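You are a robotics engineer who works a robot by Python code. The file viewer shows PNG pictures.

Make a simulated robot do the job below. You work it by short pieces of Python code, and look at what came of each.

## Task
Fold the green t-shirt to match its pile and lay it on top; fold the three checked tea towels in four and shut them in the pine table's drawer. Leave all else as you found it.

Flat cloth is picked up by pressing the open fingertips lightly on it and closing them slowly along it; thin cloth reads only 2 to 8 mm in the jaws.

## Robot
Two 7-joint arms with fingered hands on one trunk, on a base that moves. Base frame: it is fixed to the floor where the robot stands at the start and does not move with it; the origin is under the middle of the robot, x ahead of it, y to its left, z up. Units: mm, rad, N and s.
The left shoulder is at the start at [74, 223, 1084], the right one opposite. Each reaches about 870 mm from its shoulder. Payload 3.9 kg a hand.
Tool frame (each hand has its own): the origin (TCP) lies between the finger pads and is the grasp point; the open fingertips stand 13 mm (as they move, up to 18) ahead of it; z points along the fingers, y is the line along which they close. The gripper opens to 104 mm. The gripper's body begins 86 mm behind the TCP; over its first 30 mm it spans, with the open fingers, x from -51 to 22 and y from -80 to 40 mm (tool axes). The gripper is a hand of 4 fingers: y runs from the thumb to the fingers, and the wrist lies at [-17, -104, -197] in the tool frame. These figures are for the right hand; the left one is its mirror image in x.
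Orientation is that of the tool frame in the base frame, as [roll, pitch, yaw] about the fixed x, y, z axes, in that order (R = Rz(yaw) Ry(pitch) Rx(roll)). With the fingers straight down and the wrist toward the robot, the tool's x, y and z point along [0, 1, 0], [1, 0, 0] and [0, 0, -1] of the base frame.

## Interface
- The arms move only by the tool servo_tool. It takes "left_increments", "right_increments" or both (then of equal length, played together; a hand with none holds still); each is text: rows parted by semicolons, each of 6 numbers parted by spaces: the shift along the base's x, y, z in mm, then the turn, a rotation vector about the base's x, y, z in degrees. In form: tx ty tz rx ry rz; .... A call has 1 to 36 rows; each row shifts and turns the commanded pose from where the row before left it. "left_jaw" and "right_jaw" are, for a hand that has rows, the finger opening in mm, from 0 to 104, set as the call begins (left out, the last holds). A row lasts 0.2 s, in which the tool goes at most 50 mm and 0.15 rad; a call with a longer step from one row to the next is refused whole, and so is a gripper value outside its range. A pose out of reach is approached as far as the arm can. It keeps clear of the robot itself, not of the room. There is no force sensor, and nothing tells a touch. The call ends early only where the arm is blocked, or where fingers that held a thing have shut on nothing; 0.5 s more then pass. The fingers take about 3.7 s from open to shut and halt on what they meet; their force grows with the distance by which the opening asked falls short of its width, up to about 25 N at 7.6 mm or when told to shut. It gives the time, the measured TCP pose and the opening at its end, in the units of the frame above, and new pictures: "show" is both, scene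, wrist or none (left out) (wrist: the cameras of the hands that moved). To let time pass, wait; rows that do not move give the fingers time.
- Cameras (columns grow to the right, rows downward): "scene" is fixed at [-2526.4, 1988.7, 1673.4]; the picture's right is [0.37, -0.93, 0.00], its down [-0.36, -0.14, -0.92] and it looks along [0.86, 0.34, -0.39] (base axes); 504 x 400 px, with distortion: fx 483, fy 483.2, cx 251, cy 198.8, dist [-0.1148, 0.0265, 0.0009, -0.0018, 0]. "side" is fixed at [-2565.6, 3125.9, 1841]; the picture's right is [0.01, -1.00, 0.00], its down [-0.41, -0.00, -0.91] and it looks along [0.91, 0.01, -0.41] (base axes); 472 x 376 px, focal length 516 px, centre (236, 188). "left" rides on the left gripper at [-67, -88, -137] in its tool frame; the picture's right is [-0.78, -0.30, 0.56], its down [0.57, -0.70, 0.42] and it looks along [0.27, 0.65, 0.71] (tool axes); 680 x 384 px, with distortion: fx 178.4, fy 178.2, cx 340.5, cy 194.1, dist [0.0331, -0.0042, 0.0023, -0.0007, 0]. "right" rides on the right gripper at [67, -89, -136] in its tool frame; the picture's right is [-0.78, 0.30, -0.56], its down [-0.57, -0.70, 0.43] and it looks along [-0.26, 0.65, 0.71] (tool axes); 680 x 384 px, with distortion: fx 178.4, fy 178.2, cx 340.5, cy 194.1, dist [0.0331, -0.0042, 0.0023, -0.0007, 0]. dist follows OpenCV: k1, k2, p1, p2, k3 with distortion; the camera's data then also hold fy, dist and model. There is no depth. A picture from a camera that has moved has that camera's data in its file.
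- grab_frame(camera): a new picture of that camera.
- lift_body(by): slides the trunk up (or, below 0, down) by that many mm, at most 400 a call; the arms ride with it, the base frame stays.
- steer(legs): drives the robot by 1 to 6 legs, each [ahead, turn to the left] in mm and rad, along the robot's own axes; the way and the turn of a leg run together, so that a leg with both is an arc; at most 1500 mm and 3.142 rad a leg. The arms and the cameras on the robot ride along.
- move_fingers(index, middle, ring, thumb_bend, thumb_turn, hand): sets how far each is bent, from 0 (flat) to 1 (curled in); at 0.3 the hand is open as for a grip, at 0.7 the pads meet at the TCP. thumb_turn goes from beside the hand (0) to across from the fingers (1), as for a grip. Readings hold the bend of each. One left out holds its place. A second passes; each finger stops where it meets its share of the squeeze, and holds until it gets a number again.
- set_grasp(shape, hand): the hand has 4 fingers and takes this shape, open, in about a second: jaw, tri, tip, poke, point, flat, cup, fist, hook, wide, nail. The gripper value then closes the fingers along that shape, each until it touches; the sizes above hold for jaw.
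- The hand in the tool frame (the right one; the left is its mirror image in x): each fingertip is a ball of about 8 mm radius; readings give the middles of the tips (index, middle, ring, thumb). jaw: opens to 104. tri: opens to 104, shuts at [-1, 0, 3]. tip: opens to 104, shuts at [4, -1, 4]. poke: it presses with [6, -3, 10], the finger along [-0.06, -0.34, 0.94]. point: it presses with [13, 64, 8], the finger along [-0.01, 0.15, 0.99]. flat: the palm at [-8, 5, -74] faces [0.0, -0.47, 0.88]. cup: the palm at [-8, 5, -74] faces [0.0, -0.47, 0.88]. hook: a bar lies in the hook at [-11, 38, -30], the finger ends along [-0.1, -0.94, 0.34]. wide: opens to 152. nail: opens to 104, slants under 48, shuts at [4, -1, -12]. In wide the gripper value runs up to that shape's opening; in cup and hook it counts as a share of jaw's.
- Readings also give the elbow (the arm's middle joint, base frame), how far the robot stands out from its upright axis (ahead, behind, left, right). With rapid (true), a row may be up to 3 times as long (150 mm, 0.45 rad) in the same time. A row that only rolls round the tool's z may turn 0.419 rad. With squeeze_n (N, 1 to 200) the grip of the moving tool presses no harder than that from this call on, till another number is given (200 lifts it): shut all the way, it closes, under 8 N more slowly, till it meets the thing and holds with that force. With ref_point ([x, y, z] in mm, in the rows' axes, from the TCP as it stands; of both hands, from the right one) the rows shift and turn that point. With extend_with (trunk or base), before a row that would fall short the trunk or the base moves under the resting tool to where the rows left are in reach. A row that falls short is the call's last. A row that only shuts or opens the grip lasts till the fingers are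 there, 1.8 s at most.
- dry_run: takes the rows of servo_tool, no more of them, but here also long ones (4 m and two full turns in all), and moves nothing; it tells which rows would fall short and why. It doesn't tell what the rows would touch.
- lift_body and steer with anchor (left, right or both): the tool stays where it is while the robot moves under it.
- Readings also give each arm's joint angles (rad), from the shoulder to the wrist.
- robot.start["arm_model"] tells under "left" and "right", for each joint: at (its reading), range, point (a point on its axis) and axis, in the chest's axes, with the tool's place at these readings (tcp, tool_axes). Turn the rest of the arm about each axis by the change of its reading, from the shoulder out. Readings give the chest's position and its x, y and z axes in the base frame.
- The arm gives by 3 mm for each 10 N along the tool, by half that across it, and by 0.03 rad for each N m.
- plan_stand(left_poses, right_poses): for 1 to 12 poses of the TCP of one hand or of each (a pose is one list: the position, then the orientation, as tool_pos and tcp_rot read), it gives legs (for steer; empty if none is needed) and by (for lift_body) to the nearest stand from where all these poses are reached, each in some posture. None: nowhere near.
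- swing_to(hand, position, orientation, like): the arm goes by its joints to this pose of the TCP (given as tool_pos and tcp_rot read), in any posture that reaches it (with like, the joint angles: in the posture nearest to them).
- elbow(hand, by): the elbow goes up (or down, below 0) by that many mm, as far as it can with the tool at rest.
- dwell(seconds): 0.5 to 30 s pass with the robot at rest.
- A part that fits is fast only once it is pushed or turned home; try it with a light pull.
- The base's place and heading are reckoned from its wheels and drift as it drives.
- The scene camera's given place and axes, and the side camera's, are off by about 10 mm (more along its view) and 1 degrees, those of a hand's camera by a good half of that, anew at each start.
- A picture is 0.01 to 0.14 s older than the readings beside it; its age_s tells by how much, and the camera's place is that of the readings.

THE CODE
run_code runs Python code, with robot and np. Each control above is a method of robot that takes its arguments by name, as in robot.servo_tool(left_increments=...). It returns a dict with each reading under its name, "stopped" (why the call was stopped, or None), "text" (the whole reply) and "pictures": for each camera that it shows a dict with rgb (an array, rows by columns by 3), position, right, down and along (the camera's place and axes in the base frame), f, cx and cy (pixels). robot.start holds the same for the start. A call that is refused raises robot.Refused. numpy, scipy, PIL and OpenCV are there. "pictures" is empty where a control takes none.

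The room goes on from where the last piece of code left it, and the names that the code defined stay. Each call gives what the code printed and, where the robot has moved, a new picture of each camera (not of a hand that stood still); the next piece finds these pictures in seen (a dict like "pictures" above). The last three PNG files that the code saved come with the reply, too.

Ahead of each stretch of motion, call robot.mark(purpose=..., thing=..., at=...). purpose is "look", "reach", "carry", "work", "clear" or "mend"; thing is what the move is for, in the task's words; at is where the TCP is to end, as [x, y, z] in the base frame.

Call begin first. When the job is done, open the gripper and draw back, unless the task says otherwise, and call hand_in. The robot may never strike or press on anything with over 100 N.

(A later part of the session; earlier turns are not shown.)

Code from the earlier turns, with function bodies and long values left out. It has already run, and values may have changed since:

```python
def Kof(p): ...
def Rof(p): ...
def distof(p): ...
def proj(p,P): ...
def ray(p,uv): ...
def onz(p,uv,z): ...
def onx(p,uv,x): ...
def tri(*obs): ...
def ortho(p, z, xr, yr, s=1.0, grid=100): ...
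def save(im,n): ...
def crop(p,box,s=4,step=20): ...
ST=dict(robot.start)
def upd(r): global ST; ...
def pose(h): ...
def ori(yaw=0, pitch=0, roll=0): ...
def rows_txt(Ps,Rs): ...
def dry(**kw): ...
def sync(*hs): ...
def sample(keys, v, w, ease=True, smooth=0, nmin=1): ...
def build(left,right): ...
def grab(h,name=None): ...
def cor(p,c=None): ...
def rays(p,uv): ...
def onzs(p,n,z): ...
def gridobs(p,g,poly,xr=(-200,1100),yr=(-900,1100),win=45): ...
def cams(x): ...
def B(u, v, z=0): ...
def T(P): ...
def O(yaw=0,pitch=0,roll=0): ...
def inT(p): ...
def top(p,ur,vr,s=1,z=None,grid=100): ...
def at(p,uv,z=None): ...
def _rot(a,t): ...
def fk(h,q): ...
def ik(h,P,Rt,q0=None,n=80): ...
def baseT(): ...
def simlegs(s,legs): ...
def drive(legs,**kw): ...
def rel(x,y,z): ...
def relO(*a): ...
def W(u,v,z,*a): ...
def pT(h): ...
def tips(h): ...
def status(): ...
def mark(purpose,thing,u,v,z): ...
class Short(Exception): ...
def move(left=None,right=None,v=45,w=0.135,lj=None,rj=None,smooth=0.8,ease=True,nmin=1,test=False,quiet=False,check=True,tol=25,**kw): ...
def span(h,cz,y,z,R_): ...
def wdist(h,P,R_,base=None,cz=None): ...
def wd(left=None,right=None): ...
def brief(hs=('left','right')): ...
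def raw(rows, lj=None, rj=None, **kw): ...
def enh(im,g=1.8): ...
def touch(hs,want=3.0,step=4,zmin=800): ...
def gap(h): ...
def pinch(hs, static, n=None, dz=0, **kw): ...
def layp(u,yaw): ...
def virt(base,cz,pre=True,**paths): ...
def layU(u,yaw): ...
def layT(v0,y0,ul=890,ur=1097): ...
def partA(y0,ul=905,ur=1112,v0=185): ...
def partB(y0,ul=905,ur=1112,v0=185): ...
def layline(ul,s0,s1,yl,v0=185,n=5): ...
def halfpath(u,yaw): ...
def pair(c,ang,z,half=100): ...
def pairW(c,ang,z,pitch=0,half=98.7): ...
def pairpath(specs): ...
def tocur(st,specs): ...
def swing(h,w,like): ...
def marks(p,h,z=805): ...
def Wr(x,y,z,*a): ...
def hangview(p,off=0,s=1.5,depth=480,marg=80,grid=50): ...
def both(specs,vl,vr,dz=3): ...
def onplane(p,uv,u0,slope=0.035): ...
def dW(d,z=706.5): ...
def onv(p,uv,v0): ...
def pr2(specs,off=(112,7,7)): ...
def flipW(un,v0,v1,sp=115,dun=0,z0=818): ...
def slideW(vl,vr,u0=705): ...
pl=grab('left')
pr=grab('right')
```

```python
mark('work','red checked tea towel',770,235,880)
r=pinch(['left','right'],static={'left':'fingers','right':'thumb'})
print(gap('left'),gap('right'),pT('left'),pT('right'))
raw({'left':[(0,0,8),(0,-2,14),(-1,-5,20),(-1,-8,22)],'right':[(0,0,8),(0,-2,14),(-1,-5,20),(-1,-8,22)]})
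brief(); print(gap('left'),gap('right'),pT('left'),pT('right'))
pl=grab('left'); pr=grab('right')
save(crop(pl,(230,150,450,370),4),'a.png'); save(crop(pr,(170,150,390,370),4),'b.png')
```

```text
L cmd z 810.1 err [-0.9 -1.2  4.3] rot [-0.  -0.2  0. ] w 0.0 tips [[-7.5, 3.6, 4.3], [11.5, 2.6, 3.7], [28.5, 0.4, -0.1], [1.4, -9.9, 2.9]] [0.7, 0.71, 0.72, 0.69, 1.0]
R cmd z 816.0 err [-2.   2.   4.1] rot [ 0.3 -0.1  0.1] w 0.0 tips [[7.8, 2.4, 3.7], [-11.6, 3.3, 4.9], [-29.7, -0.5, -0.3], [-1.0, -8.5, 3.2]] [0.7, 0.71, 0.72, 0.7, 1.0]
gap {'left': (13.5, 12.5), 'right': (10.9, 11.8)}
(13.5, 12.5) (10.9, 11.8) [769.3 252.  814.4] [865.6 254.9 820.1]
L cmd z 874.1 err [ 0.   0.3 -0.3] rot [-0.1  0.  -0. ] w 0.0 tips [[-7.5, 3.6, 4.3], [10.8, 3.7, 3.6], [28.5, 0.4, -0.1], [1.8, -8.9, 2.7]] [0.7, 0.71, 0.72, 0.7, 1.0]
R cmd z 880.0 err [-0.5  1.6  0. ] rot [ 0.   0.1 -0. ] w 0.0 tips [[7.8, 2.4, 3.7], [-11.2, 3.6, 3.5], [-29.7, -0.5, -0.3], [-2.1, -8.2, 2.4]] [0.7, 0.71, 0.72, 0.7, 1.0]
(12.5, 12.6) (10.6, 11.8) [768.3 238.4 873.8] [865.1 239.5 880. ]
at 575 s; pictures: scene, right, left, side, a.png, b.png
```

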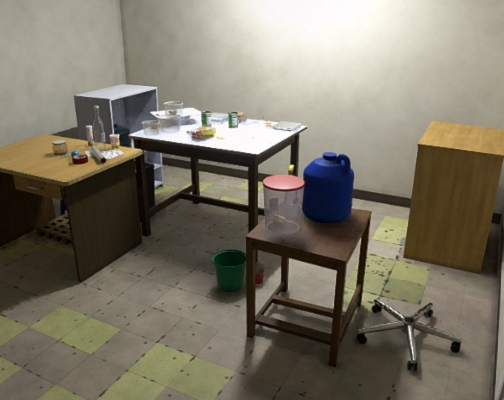

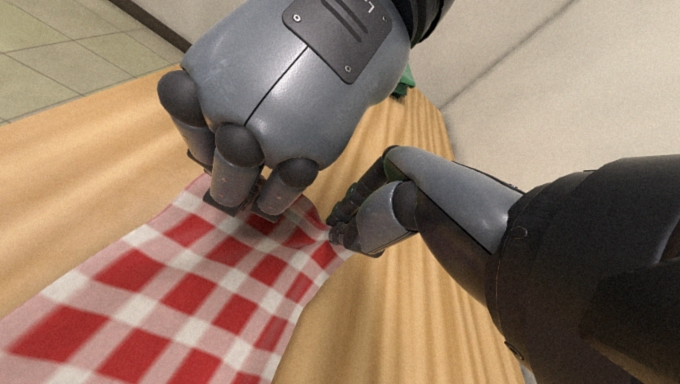

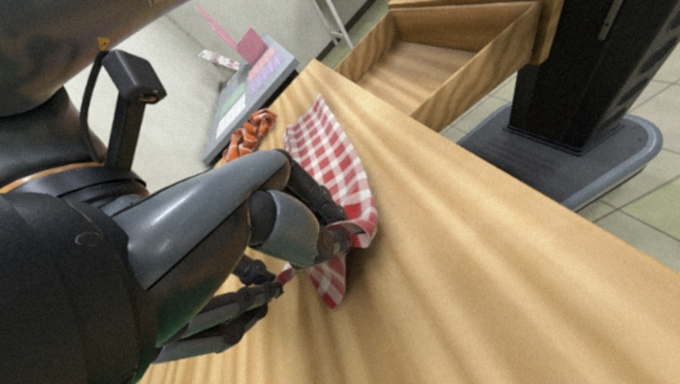

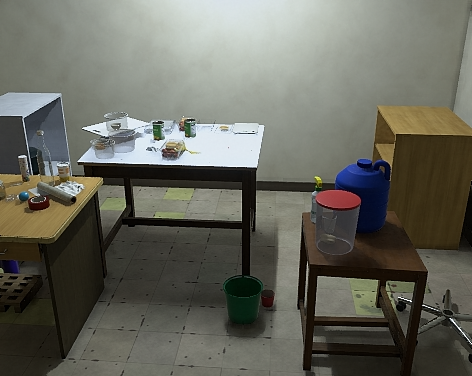

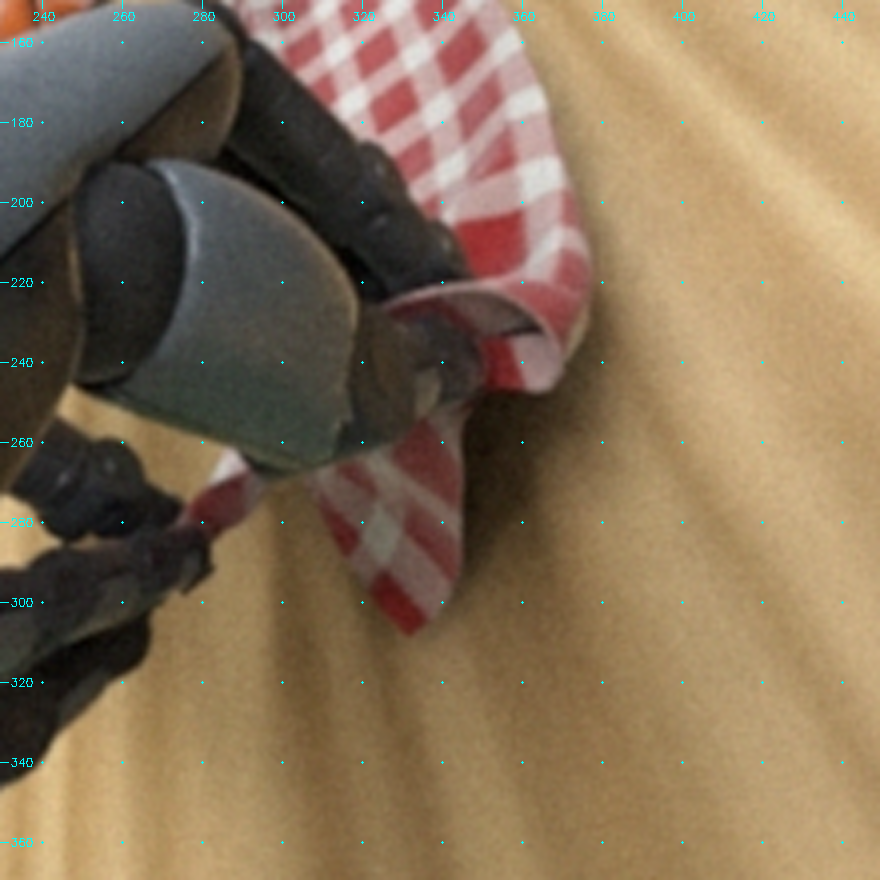

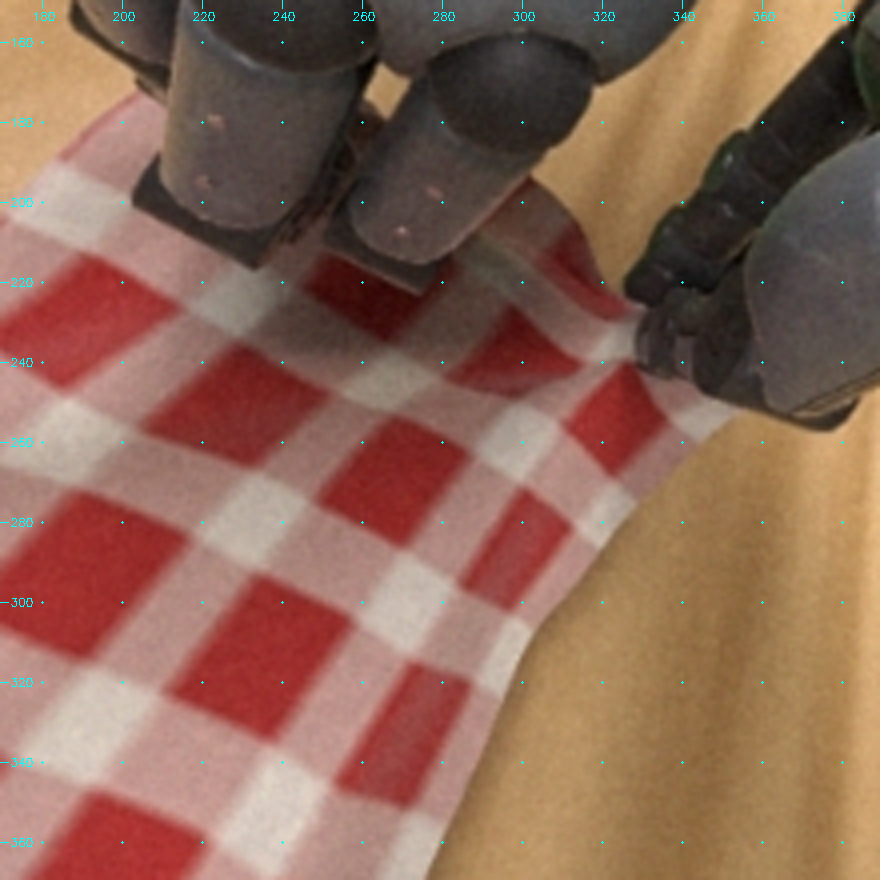

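```python
print(at(pl,(333,308),z=805),at(pl,(333,308),z=815),at(pl,(322,294),z=808),at(pl,(309,272),z=805))
mark('mend','red checked tea towel',866,258,822)
L=[W(769,250,845,-97,0),W(770,256,818,-97,0)]; R=[W(865,252,851,83,-3),W(866,258,826,83,-6)]
r=move(left=L,right=R,v=[20,12])
raw({'right':[(0,2,0),(0,3,0),(0,3,0),(0,1,2)]},rj=28)
brief()
pl=grab('left'); pr=grab('right')
save(crop(pl,(230,190,400,360),5),'a.png'); save(crop(marks(pr,'right'),(230,150,390,310),5),'b.png')
```

```text
[843.9 264.7 805. ] [837.4 267.8 815. ] [850.5 245.2 808. ] [862.1 208.5 805. ]
L T [769.7 256.  818.2] err [-0.3 -0.   0.2] rerr 0.2 w 0.0 elb [470. 485. 997.] q [0.48, 0.94, -0.45, 1.8, 1.63, -1.45, -1.08]
   tips [[-6.9, 4.7, 4.1], [10.8, 3.7, 3.6], [28.5, 0.4, -0.1], [0.8, -7.4, 3.0]]
R T [865.9 258.6 825.9] err [-0.1  0.6 -0.1] rerr 0.3 w 0.0 elb [ 612.  -59. 1090.] q [1.41, -0.04, -1.19, 0.7, 1.58, -0.99, -0.56]
   tips [[7.8, 2.4, 3.7], [-11.2, 3.6, 3.5], [-29.7, -0.5, -0.3], [-1.7, -7.5, 2.0]]
t 576.7 baseT [259.5  47.4] 0.6 chest z 1139.0
L cmd z 818.0 err [-0.2  0.  -0.1] rot [-0.  -0.1 -0.1] w 0.0 tips [[-6.9, 4.7, 4.1], [10.8, 3.7, 3.6], [28.5, 0.4, -0.1], [0.8, -7.4, 3.0]] [0.7, 0.71, 0.72, 0.7, 1.0]
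R cmd z 828.0 err [-0.8  0.9  0.1] rot [ 0.2 -0.3 -0. ] w 27.3 tips [[8.7, 22.1, 4.1], [-10.4, 22.2, 3.6], [-30.6, 22.5, 0.6], [-0.3, -23.1, 2.8]] [0.59, 0.59, 0.59, 0.6, 1.0]
at 578 s; pictures: scene, right, left, side, a.png, b.png
```

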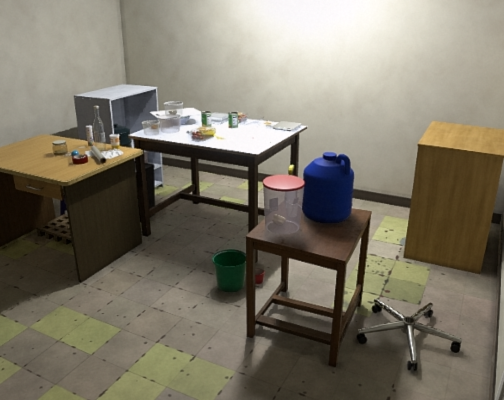

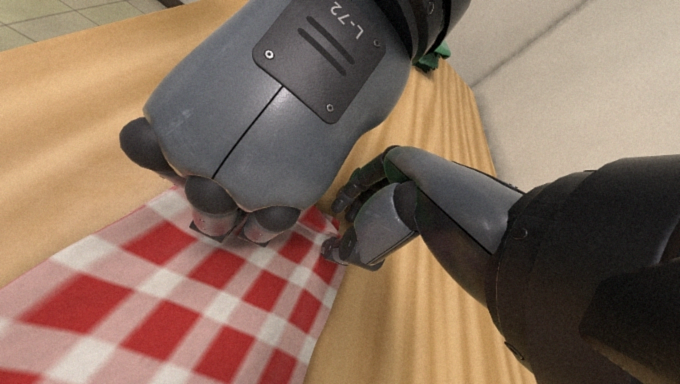

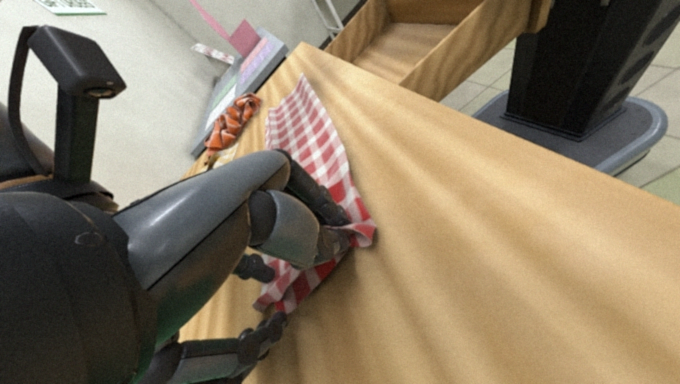

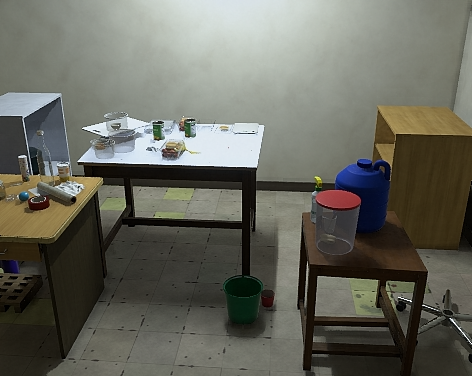

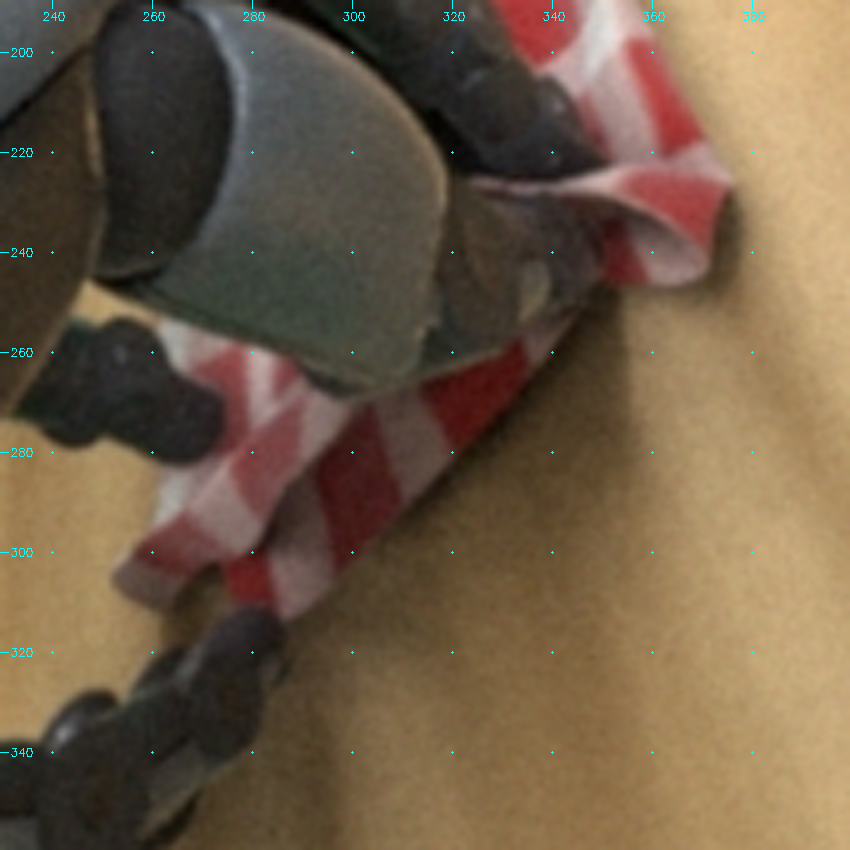

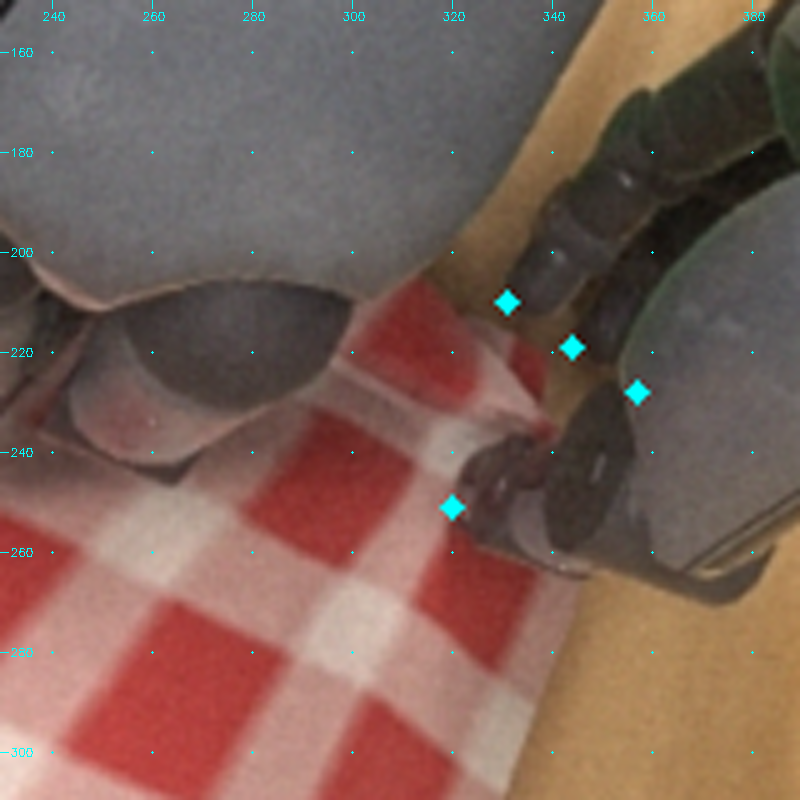

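```python
move(right=[W(859,266,824,83,-6)],v=8)
r=touch(['right'],want=4.5)
pr0=grab('right')
r=pinch(['right'],static='thumb')
print(gap('left'),gap('right'),pT('left'),pT('right'))
raw({'left':[(0,0,8),(0,-2,14),(-1,-5,20),(-1,-8,22)],'right':[(0,0,11),(0,-2,15),(-1,-5,20),(-1,-8,22)]})
brief(); print(gap('left'),gap('right'),pT('left'),pT('right'))
pl=grab('left'); pr=grab('right')
save(crop(pl,(230,150,450,370),4),'a.png'); save(crop(pr,(170,150,390,370),4),'b.png'); save(crop(pr0,(230,150,390,310),5),'c.png')
```

```text
L T [769.8 256.1 818. ] err [-0.2  0.1  0. ] rerr 0.2 w 0.0 elb [470. 485. 996.] q [0.48, 0.94, -0.45, 1.8, 1.63, -1.45, -1.08]
   tips [[-6.9, 4.7, 4.1], [10.8, 3.7, 3.6], [28.5, 0.4, -0.1], [0.8, -7.4, 3.0]]
R T [858.2 267.  824.3] err [-0.8  1.   0.3] rerr 0.4 w 27.3 elb [ 615.  -58. 1104.] q [1.48, -0.02, -1.36, 0.72, 1.75, -0.92, -0.53]
   tips [[8.7, 22.1, 4.1], [-10.4, 22.2, 3.6], [-30.6, 22.5, 0.6], [-0.3, -23.1, 2.8]]
t 578.9 baseT [259.5  47.4] 0.6 chest z 1137.9
R cmd z 816.0 err [-0.3  1.6  3.7] rot [ 0.5 -0.1 -0. ] w 27.5 tips [[9.4, 21.2, 3.9], [-10.4, 22.2, 3.6], [-30.6, 22.5, 0.6], [-0.3, -23.1, 2.8]] [0.6, 0.59, 0.59, 0.6, 1.0]
R cmd z 816.0 err [-1.4  2.4  3.1] rot [ 0.3 -0.1 -0. ] w 0.0 tips [[6.8, 7.4, 4.5], [-10.2, 7.5, 4.9], [-28.5, 0.6, 0.4], [-0.2, -8.2, 4.5]] [0.69, 0.7, 0.72, 0.7, 1.0]
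gap {'right': (15.6, 15.7)}
(12.1, 11.1) (15.6, 15.7) [769.4 256.  818.2] [855.9 254.6 819.1]
L cmd z 882.0 err [-0.5 -0.7 -0.6] rot [0.1 0.2 0.2] w 0.0 tips [[-6.9, 4.7, 4.1], [10.8, 3.7, 3.6], [28.5, 0.4, -0.1], [0.8, -7.4, 3.0]] [0.7, 0.71, 0.72, 0.7, 1.0]
R cmd z 884.0 err [-0.9  0.6 -0.5] rot [ 0.   0.1 -0. ] w 0.0 tips [[6.8, 7.4, 4.5], [-10.2, 7.5, 4.9], [-28.5, 0.6, 0.4], [0.6, -7.2, 5.0]] [0.68, 0.69, 0.72, 0.7, 1.0]
(12.1, 11.1) (14.6, 14.7) [767.5 240.3 881.4] [854.4 237.8 883.5]
at 584 s; pictures: scene, right, left, side, a.png, b.png, c.png
```

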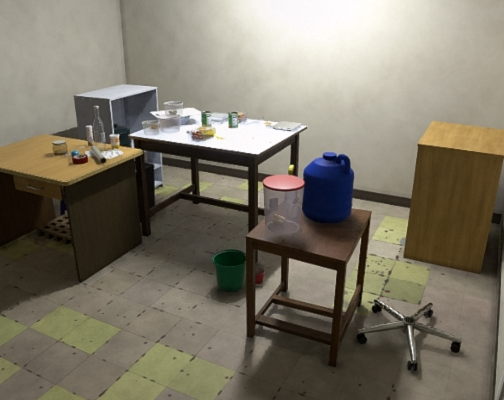

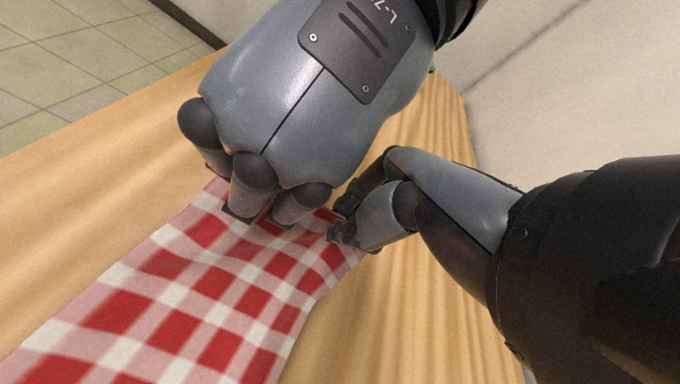

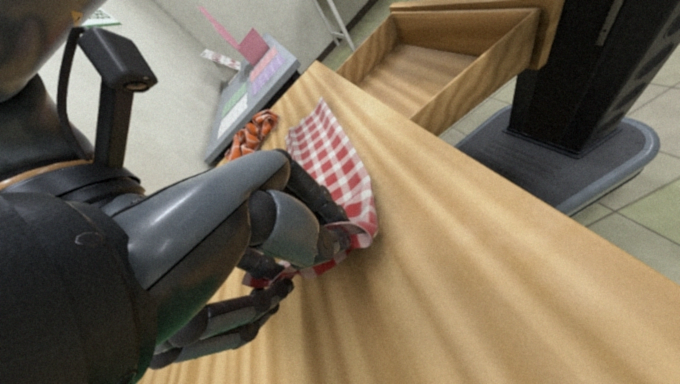

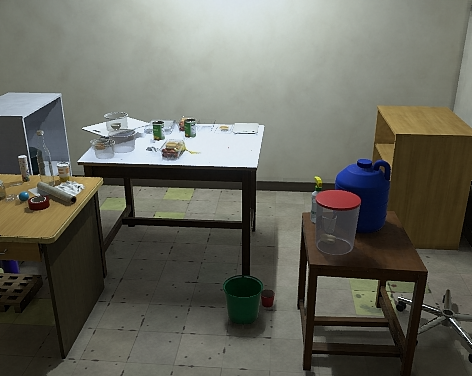

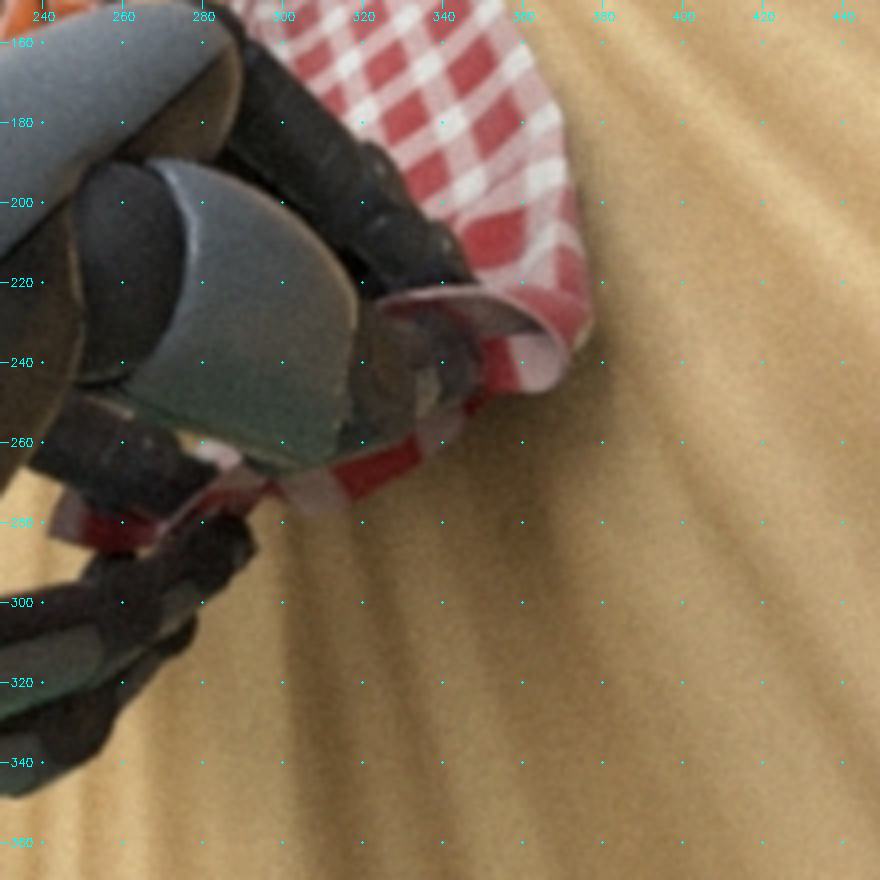

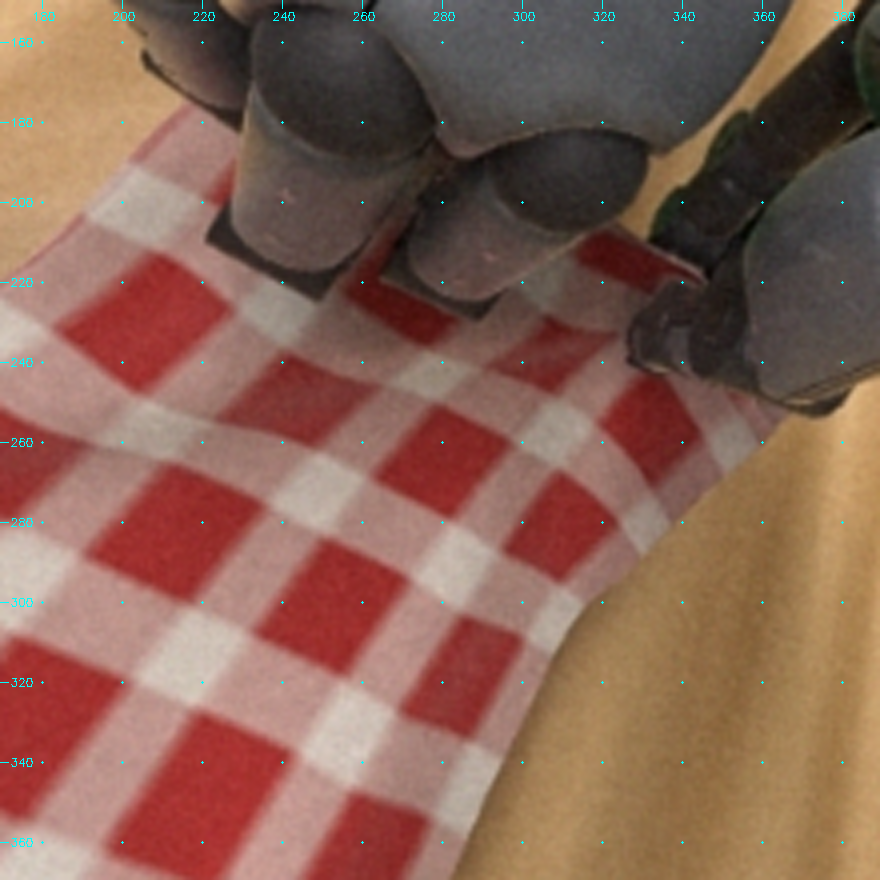

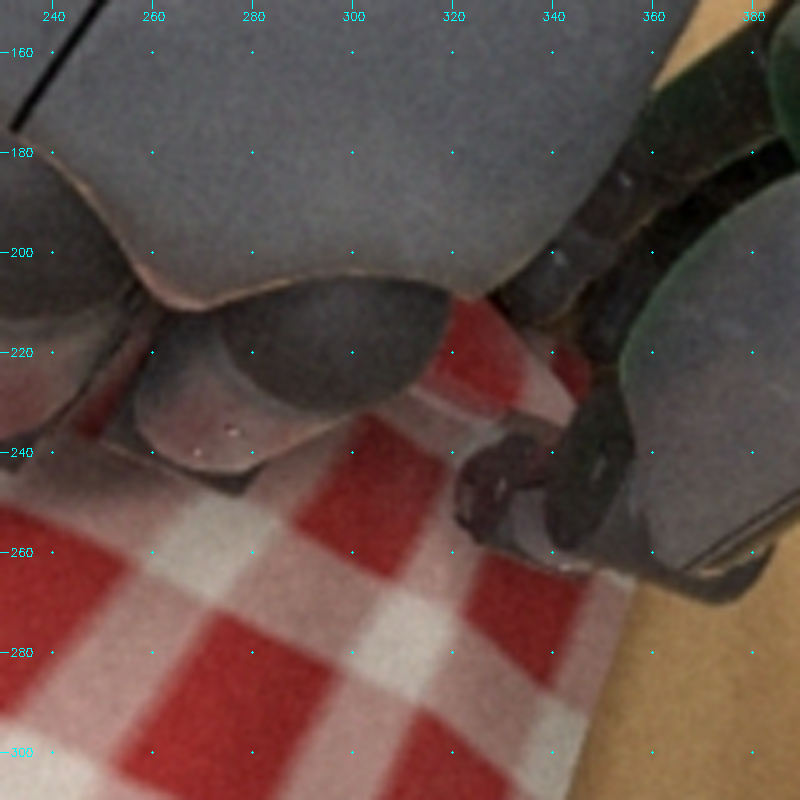

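```python
mark('work','red checked tea towel',722,45,980)
sp=[(752,185,925),(734,110,966),(722,45,978)]
L=[W(u,v,z,-96,0) for u,v,z in sp]; R=[W(u+87,v-3,z+4,84,0) for u,v,z in sp]
sp2=[(714,-30,958),(708,-100,905),(705,-143,856),(704,-154,834)]
L2=[W(u,v,z,-95,0) for u,v,z in sp2]; R2=[W(u+87,v-5,z+4,85,0) for u,v,z in sp2]
if move(left=L+L2,right=R+R2,test=True):
    r=move(left=L,right=R,v=30)
brief(); print(gap('left'),gap('right'),pT('left'),pT('right'))
pl=grab('left'); pr=grab('right')
save(top(pl,(620,920),(-260,140),2.2),'a.png'); save(top(pr,(620,920),(-260,140),2.2),'b.png')
```

```text
13 rows: every row is in reach
L T [722.1  43.8 977.4] err [ 0.1 -1.2 -0.6] rerr 0.4 w 0.0 elb [ 569.  411. 1027.] q [0.88, 0.7, -0.6, 2.07, 1.56, -1.49, -0.37]
   tips [[-6.9, 4.7, 4.1], [10.8, 3.7, 3.6], [28.5, 0.4, -0.1], [0.8, -7.4, 3.0]]
R T [808.   43.  981.5] err [-1.   1.  -0.5] rerr 0.3 w 0.0 elb [ 589. -335. 1181.] q [1.42, 1.01, -1.2, 1.84, 1.91, -0.99, -0.4]
   tips [[6.8, 7.4, 4.5], [-10.2, 7.5, 4.9], [-28.5, 0.6, 0.4], [0.6, -7.2, 5.0]]
t 586.3 baseT [259.5  47.4] 0.6 chest z 1137.8
L cmd z 978.0 err [ 0.1 -1.2 -0.6] rot [-0.2  0.3  0. ] w 0.0 tips [[-6.9, 4.7, 4.1], [10.8, 3.7, 3.6], [28.5, 0.4, -0.1], [0.8, -7.4, 3.0]] [0.7, 0.71, 0.72, 0.7, 1.0]
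R cmd z 982.0 err [-1.   1.  -0.5] rot [0.2 0.1 0.2] w 0.0 tips [[6.8, 7.4, 4.5], [-10.2, 7.5, 4.9], [-28.5, 0.6, 0.4], [0.6, -7.2, 5.0]] [0.68, 0.69, 0.72, 0.7, 1.0]
(12.1, 11.1) (14.6, 14.7) [722.1  43.8 977.4] [808.   43.  981.5]
at 586 s; pictures: scene, right, left, side, a.png, b.png
```

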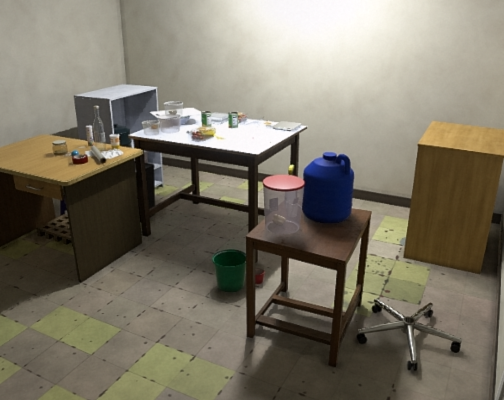

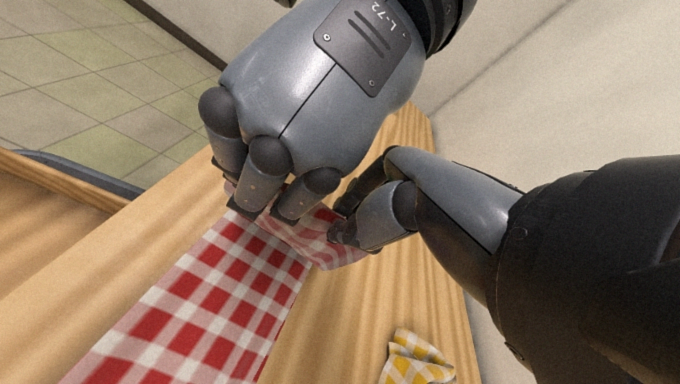

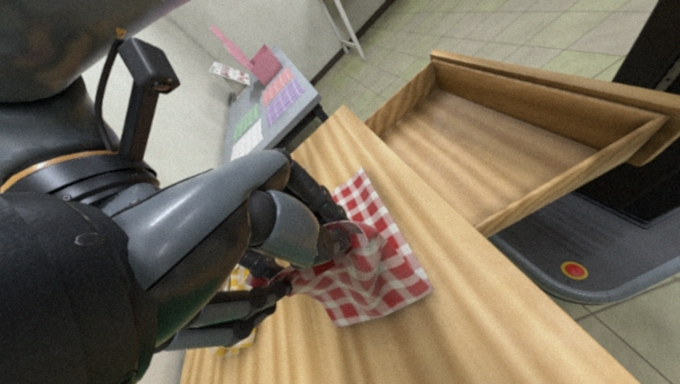

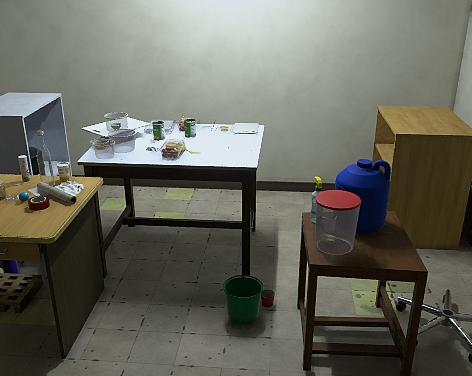

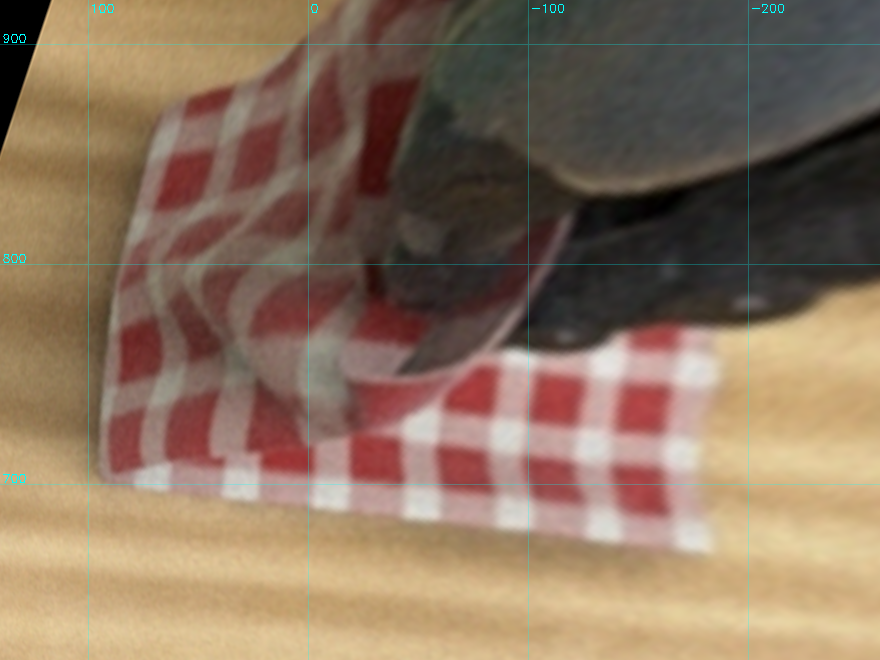

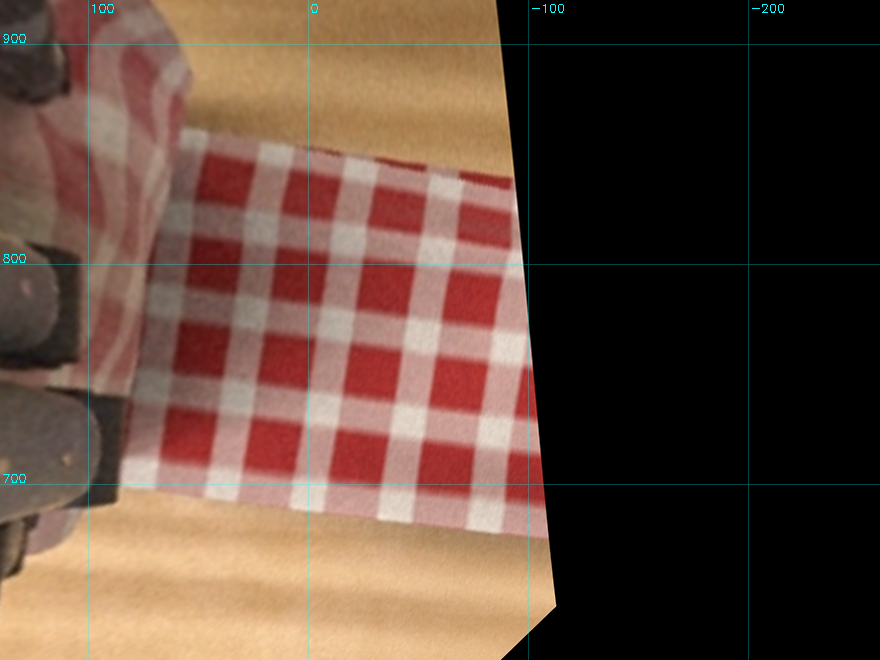

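```python
mark('work','red checked tea towel',697,-155,830)
sp2=[(712,-30,958),(704,-100,906),(699,-143,858),(697,-155,830)]
L2=[W(u,v,z,-97,0) for u,v,z in sp2]; R2=[W(u+87,v-7,z+4,83,0) for u,v,z in sp2]
r=move(left=L2,right=R2,v=[30,28,20,12])
brief(); print(gap('left'),gap('right'),pT('left'),pT('right'))
pl=grab('left'); pr=grab('right')
save(top(pl,(620,920),(-260,140),2.2,z=812),'a.png'); save(crop(pr,(170,150,430,384),3.5),'b.png'); save(crop(pl,(230,150,490,384),3.5),'c.png')
```

```text
L T [ 696.8 -155.4  829.6] err [-0.2 -0.4 -0.4] rerr 0.2 w 0.0 elb [587. 267. 985.] q [0.96, 0.22, -1.07, 1.65, 1.15, -1.16, -0.3]
   tips [[-6.9, 4.7, 4.1], [10.8, 3.7, 3.6], [28.5, 0.4, -0.1], [0.8, -7.4, 3.0]]
R T [ 783.3 -161.3  833.7] err [-0.7  0.7 -0.3] rerr 0.5 w 0.0 elb [ 494. -424. 1146.] q [1.02, 1.38, -1.2, 1.88, 2.06, -0.88, -0.97]
   tips [[6.8, 7.4, 4.5], [-10.2, 7.5, 4.9], [-28.5, 0.6, 0.4], [0.6, -7.2, 5.0]]
t 590.0 baseT [259.5  47.4] 0.6 chest z 1137.4
L cmd z 830.0 err [-0.2 -0.4 -0.4] rot [0.2 0.1 0.1] w 0.0 tips [[-6.9, 4.7, 4.1], [10.8, 3.7, 3.6], [28.5, 0.4, -0.1], [0.8, -7.4, 3.0]] [0.7, 0.71, 0.72, 0.7, 1.0]
R cmd z 834.0 err [-0.7  0.7 -0.3] rot [ 0.4 -0.1  0.2] w 0.0 tips [[6.8, 7.4, 4.5], [-10.2, 7.5, 4.9], [-28.5, 0.6, 0.4], [0.6, -7.2, 5.0]] [0.68, 0.69, 0.72, 0.7, 1.0]
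(12.1, 11.1) (14.6, 14.7) [ 696.8 -155.4  829.6] [ 783.3 -161.3  833.7]
at 590 s; pictures: scene, right, left, side, a.png, b.png, c.png
```

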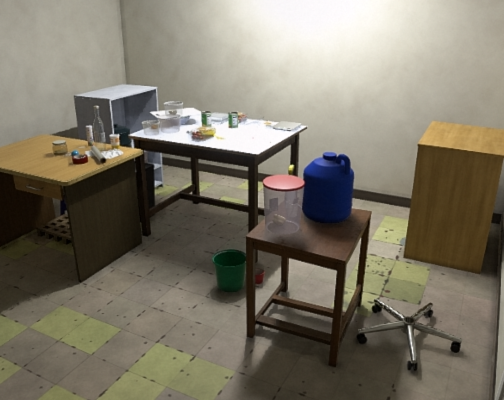

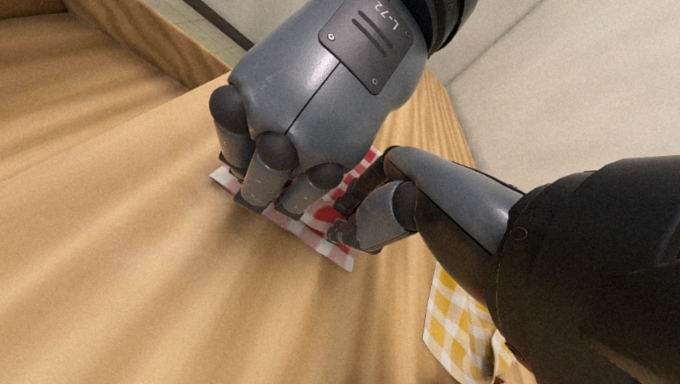

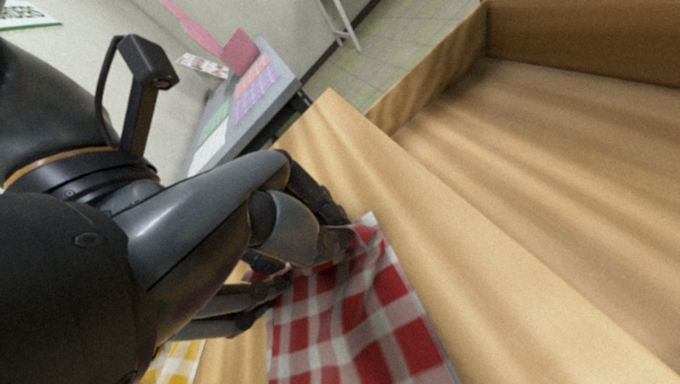

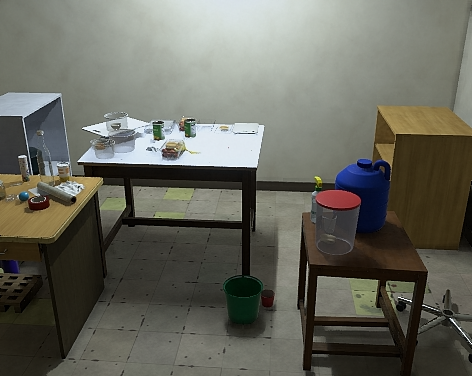

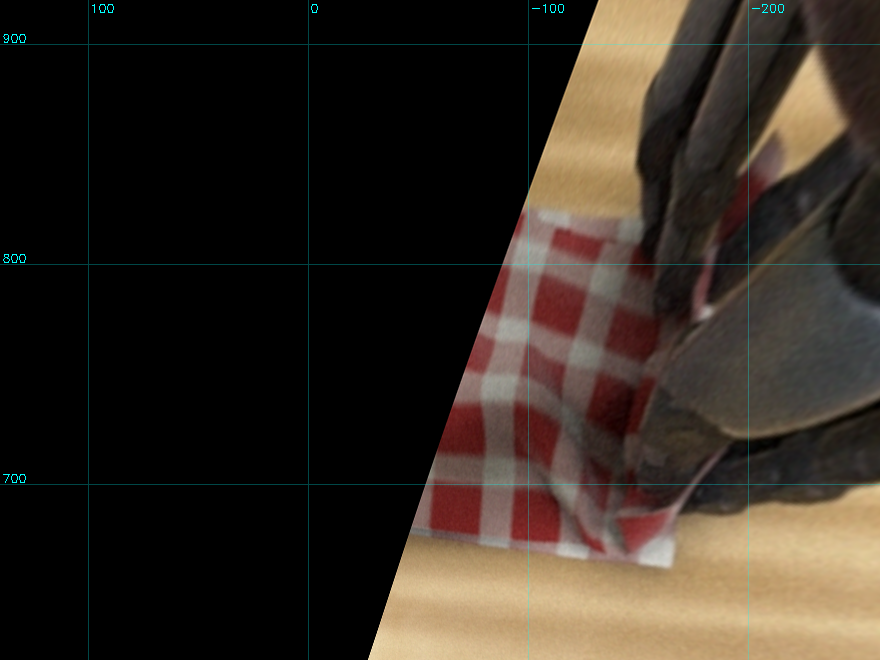

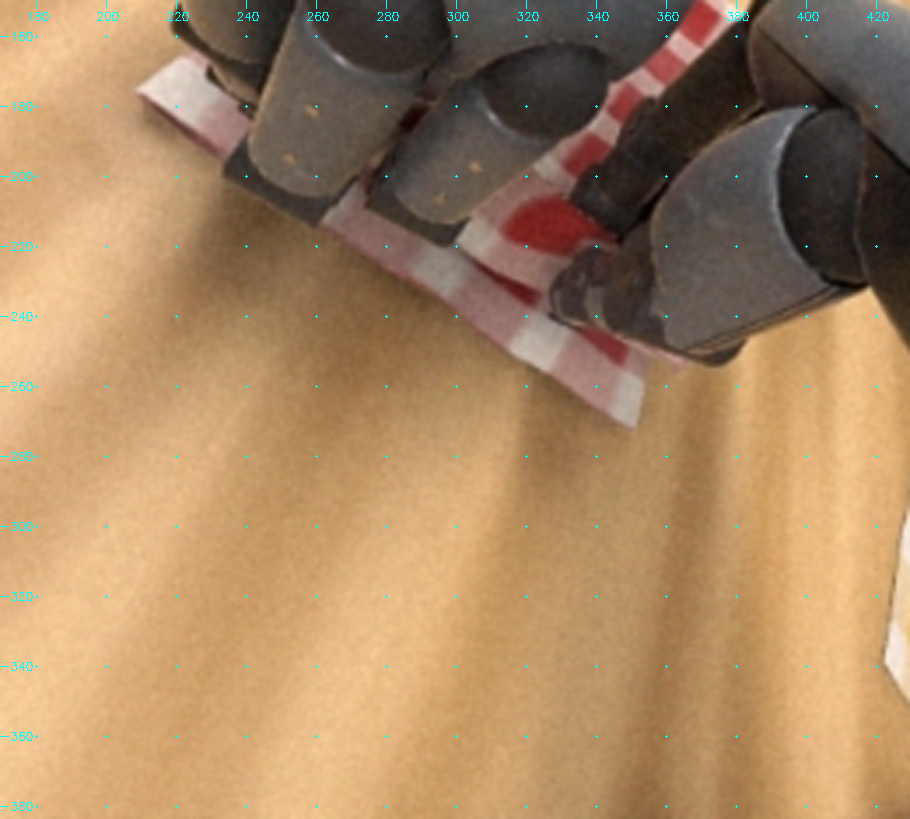

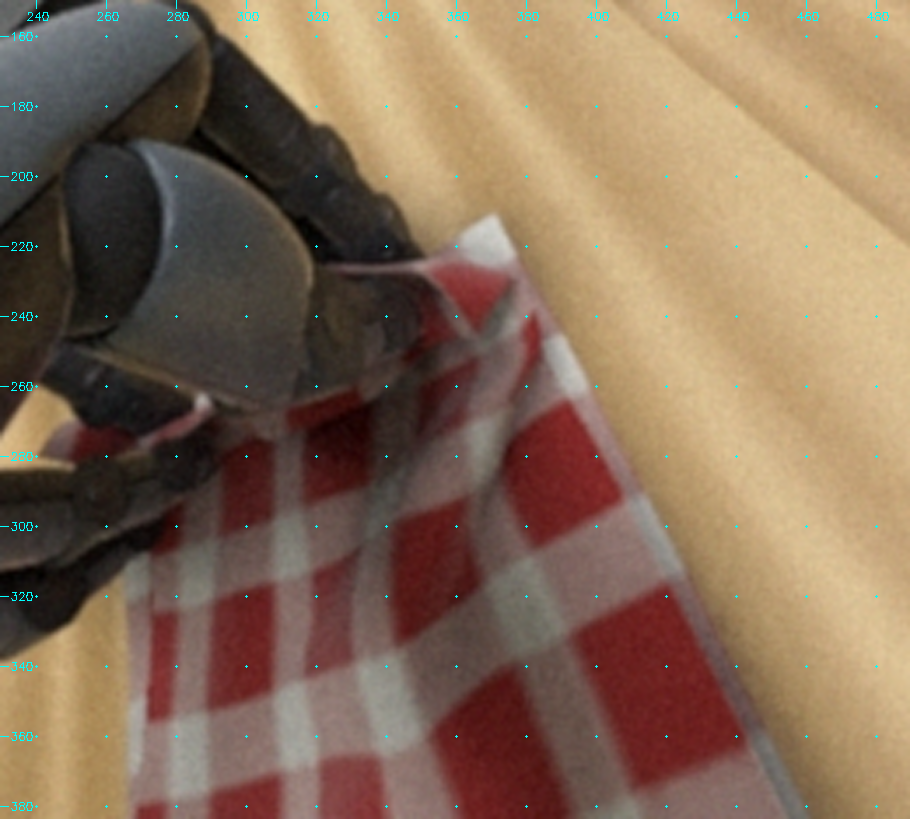

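```python
mark('clear','red checked tea towel',697,-170,880)
raw({'left':[(0,-1,-2),(0,-2,0),(0,-3,0)],'right':[(0,-1,-2),(0,-2,0),(0,-3,0)]},lj=30,rj=30)
L=[W(695,-174,836,-97,0),W(694,-176,862,-97,0),W(690,-90,895,-70,0),W(690,10,895,-35,0),W(700,37,880,-7,0)]
R=[W(782,-181,840,83,0),W(783,-184,866,83,0),W(775,-195,900,65,0),W(730,-185,900,30,0),W(677,-156,884,-7,0)]
if move(left=L,right=R,test=True):
    r=move(left=L,right=R,v=[10,18,35,35,25])
brief()
pl=grab('left'); pr=grab('right')
save(top(pl,(620,920),(-260,140),2.2,z=815),'a.png'); save(top(pr,(620,920),(-260,140),2.2,z=815),'b.png')
```

```text
16 rows: every row is in reach
L T [700.   37.1 879.3] err [ 0.   0.1 -0.7] rerr 0.2 w 29.9 elb [513. 371. 930.] q [0.59, 0.5, -1.04, 2.28, 0.18, -1.78, 1.2]
   tips [[-9.2, 22.8, 4.1], [10.4, 23.2, 4.1], [31.3, 22.7, 0.2], [0.0, -24.1, 2.8]]
R T [ 676.  -155.5  884.2] err [-1.   0.5  0.2] rerr 0.4 w 32.2 elb [ 313. -167.  848.] q [-0.16, 0.0, -0.34, 2.51, -0.29, -1.74, 0.27]
   tips [[8.0, 21.7, 2.8], [-11.4, 23.6, 4.2], [-30.3, 22.8, 0.2], [0.2, -23.8, 2.6]]
t 596.7 baseT [259.5  47.4] 0.6 chest z 1137.8
L cmd z 880.0 err [ 0.   0.1 -0.7] rot [-0.2 -0.2 -0. ] w 29.9 tips [[-9.2, 22.8, 4.1], [10.4, 23.2, 4.1], [31.3, 22.7, 0.2], [0.0, -24.1, 2.8]] [0.58, 0.58, 0.58, 0.59, 1.0]
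R cmd z 884.0 err [-1.   0.5  0.2] rot [-0.1 -0.3 -0.1] w 32.2 tips [[8.0, 21.7, 2.8], [-11.4, 23.6, 4.2], [-30.3, 22.8, 0.2], [0.2, -23.8, 2.6]] [0.59, 0.59, 0.58, 0.58, 1.0]
at 597 s; pictures: scene, right, left, side, a.png, b.png
```

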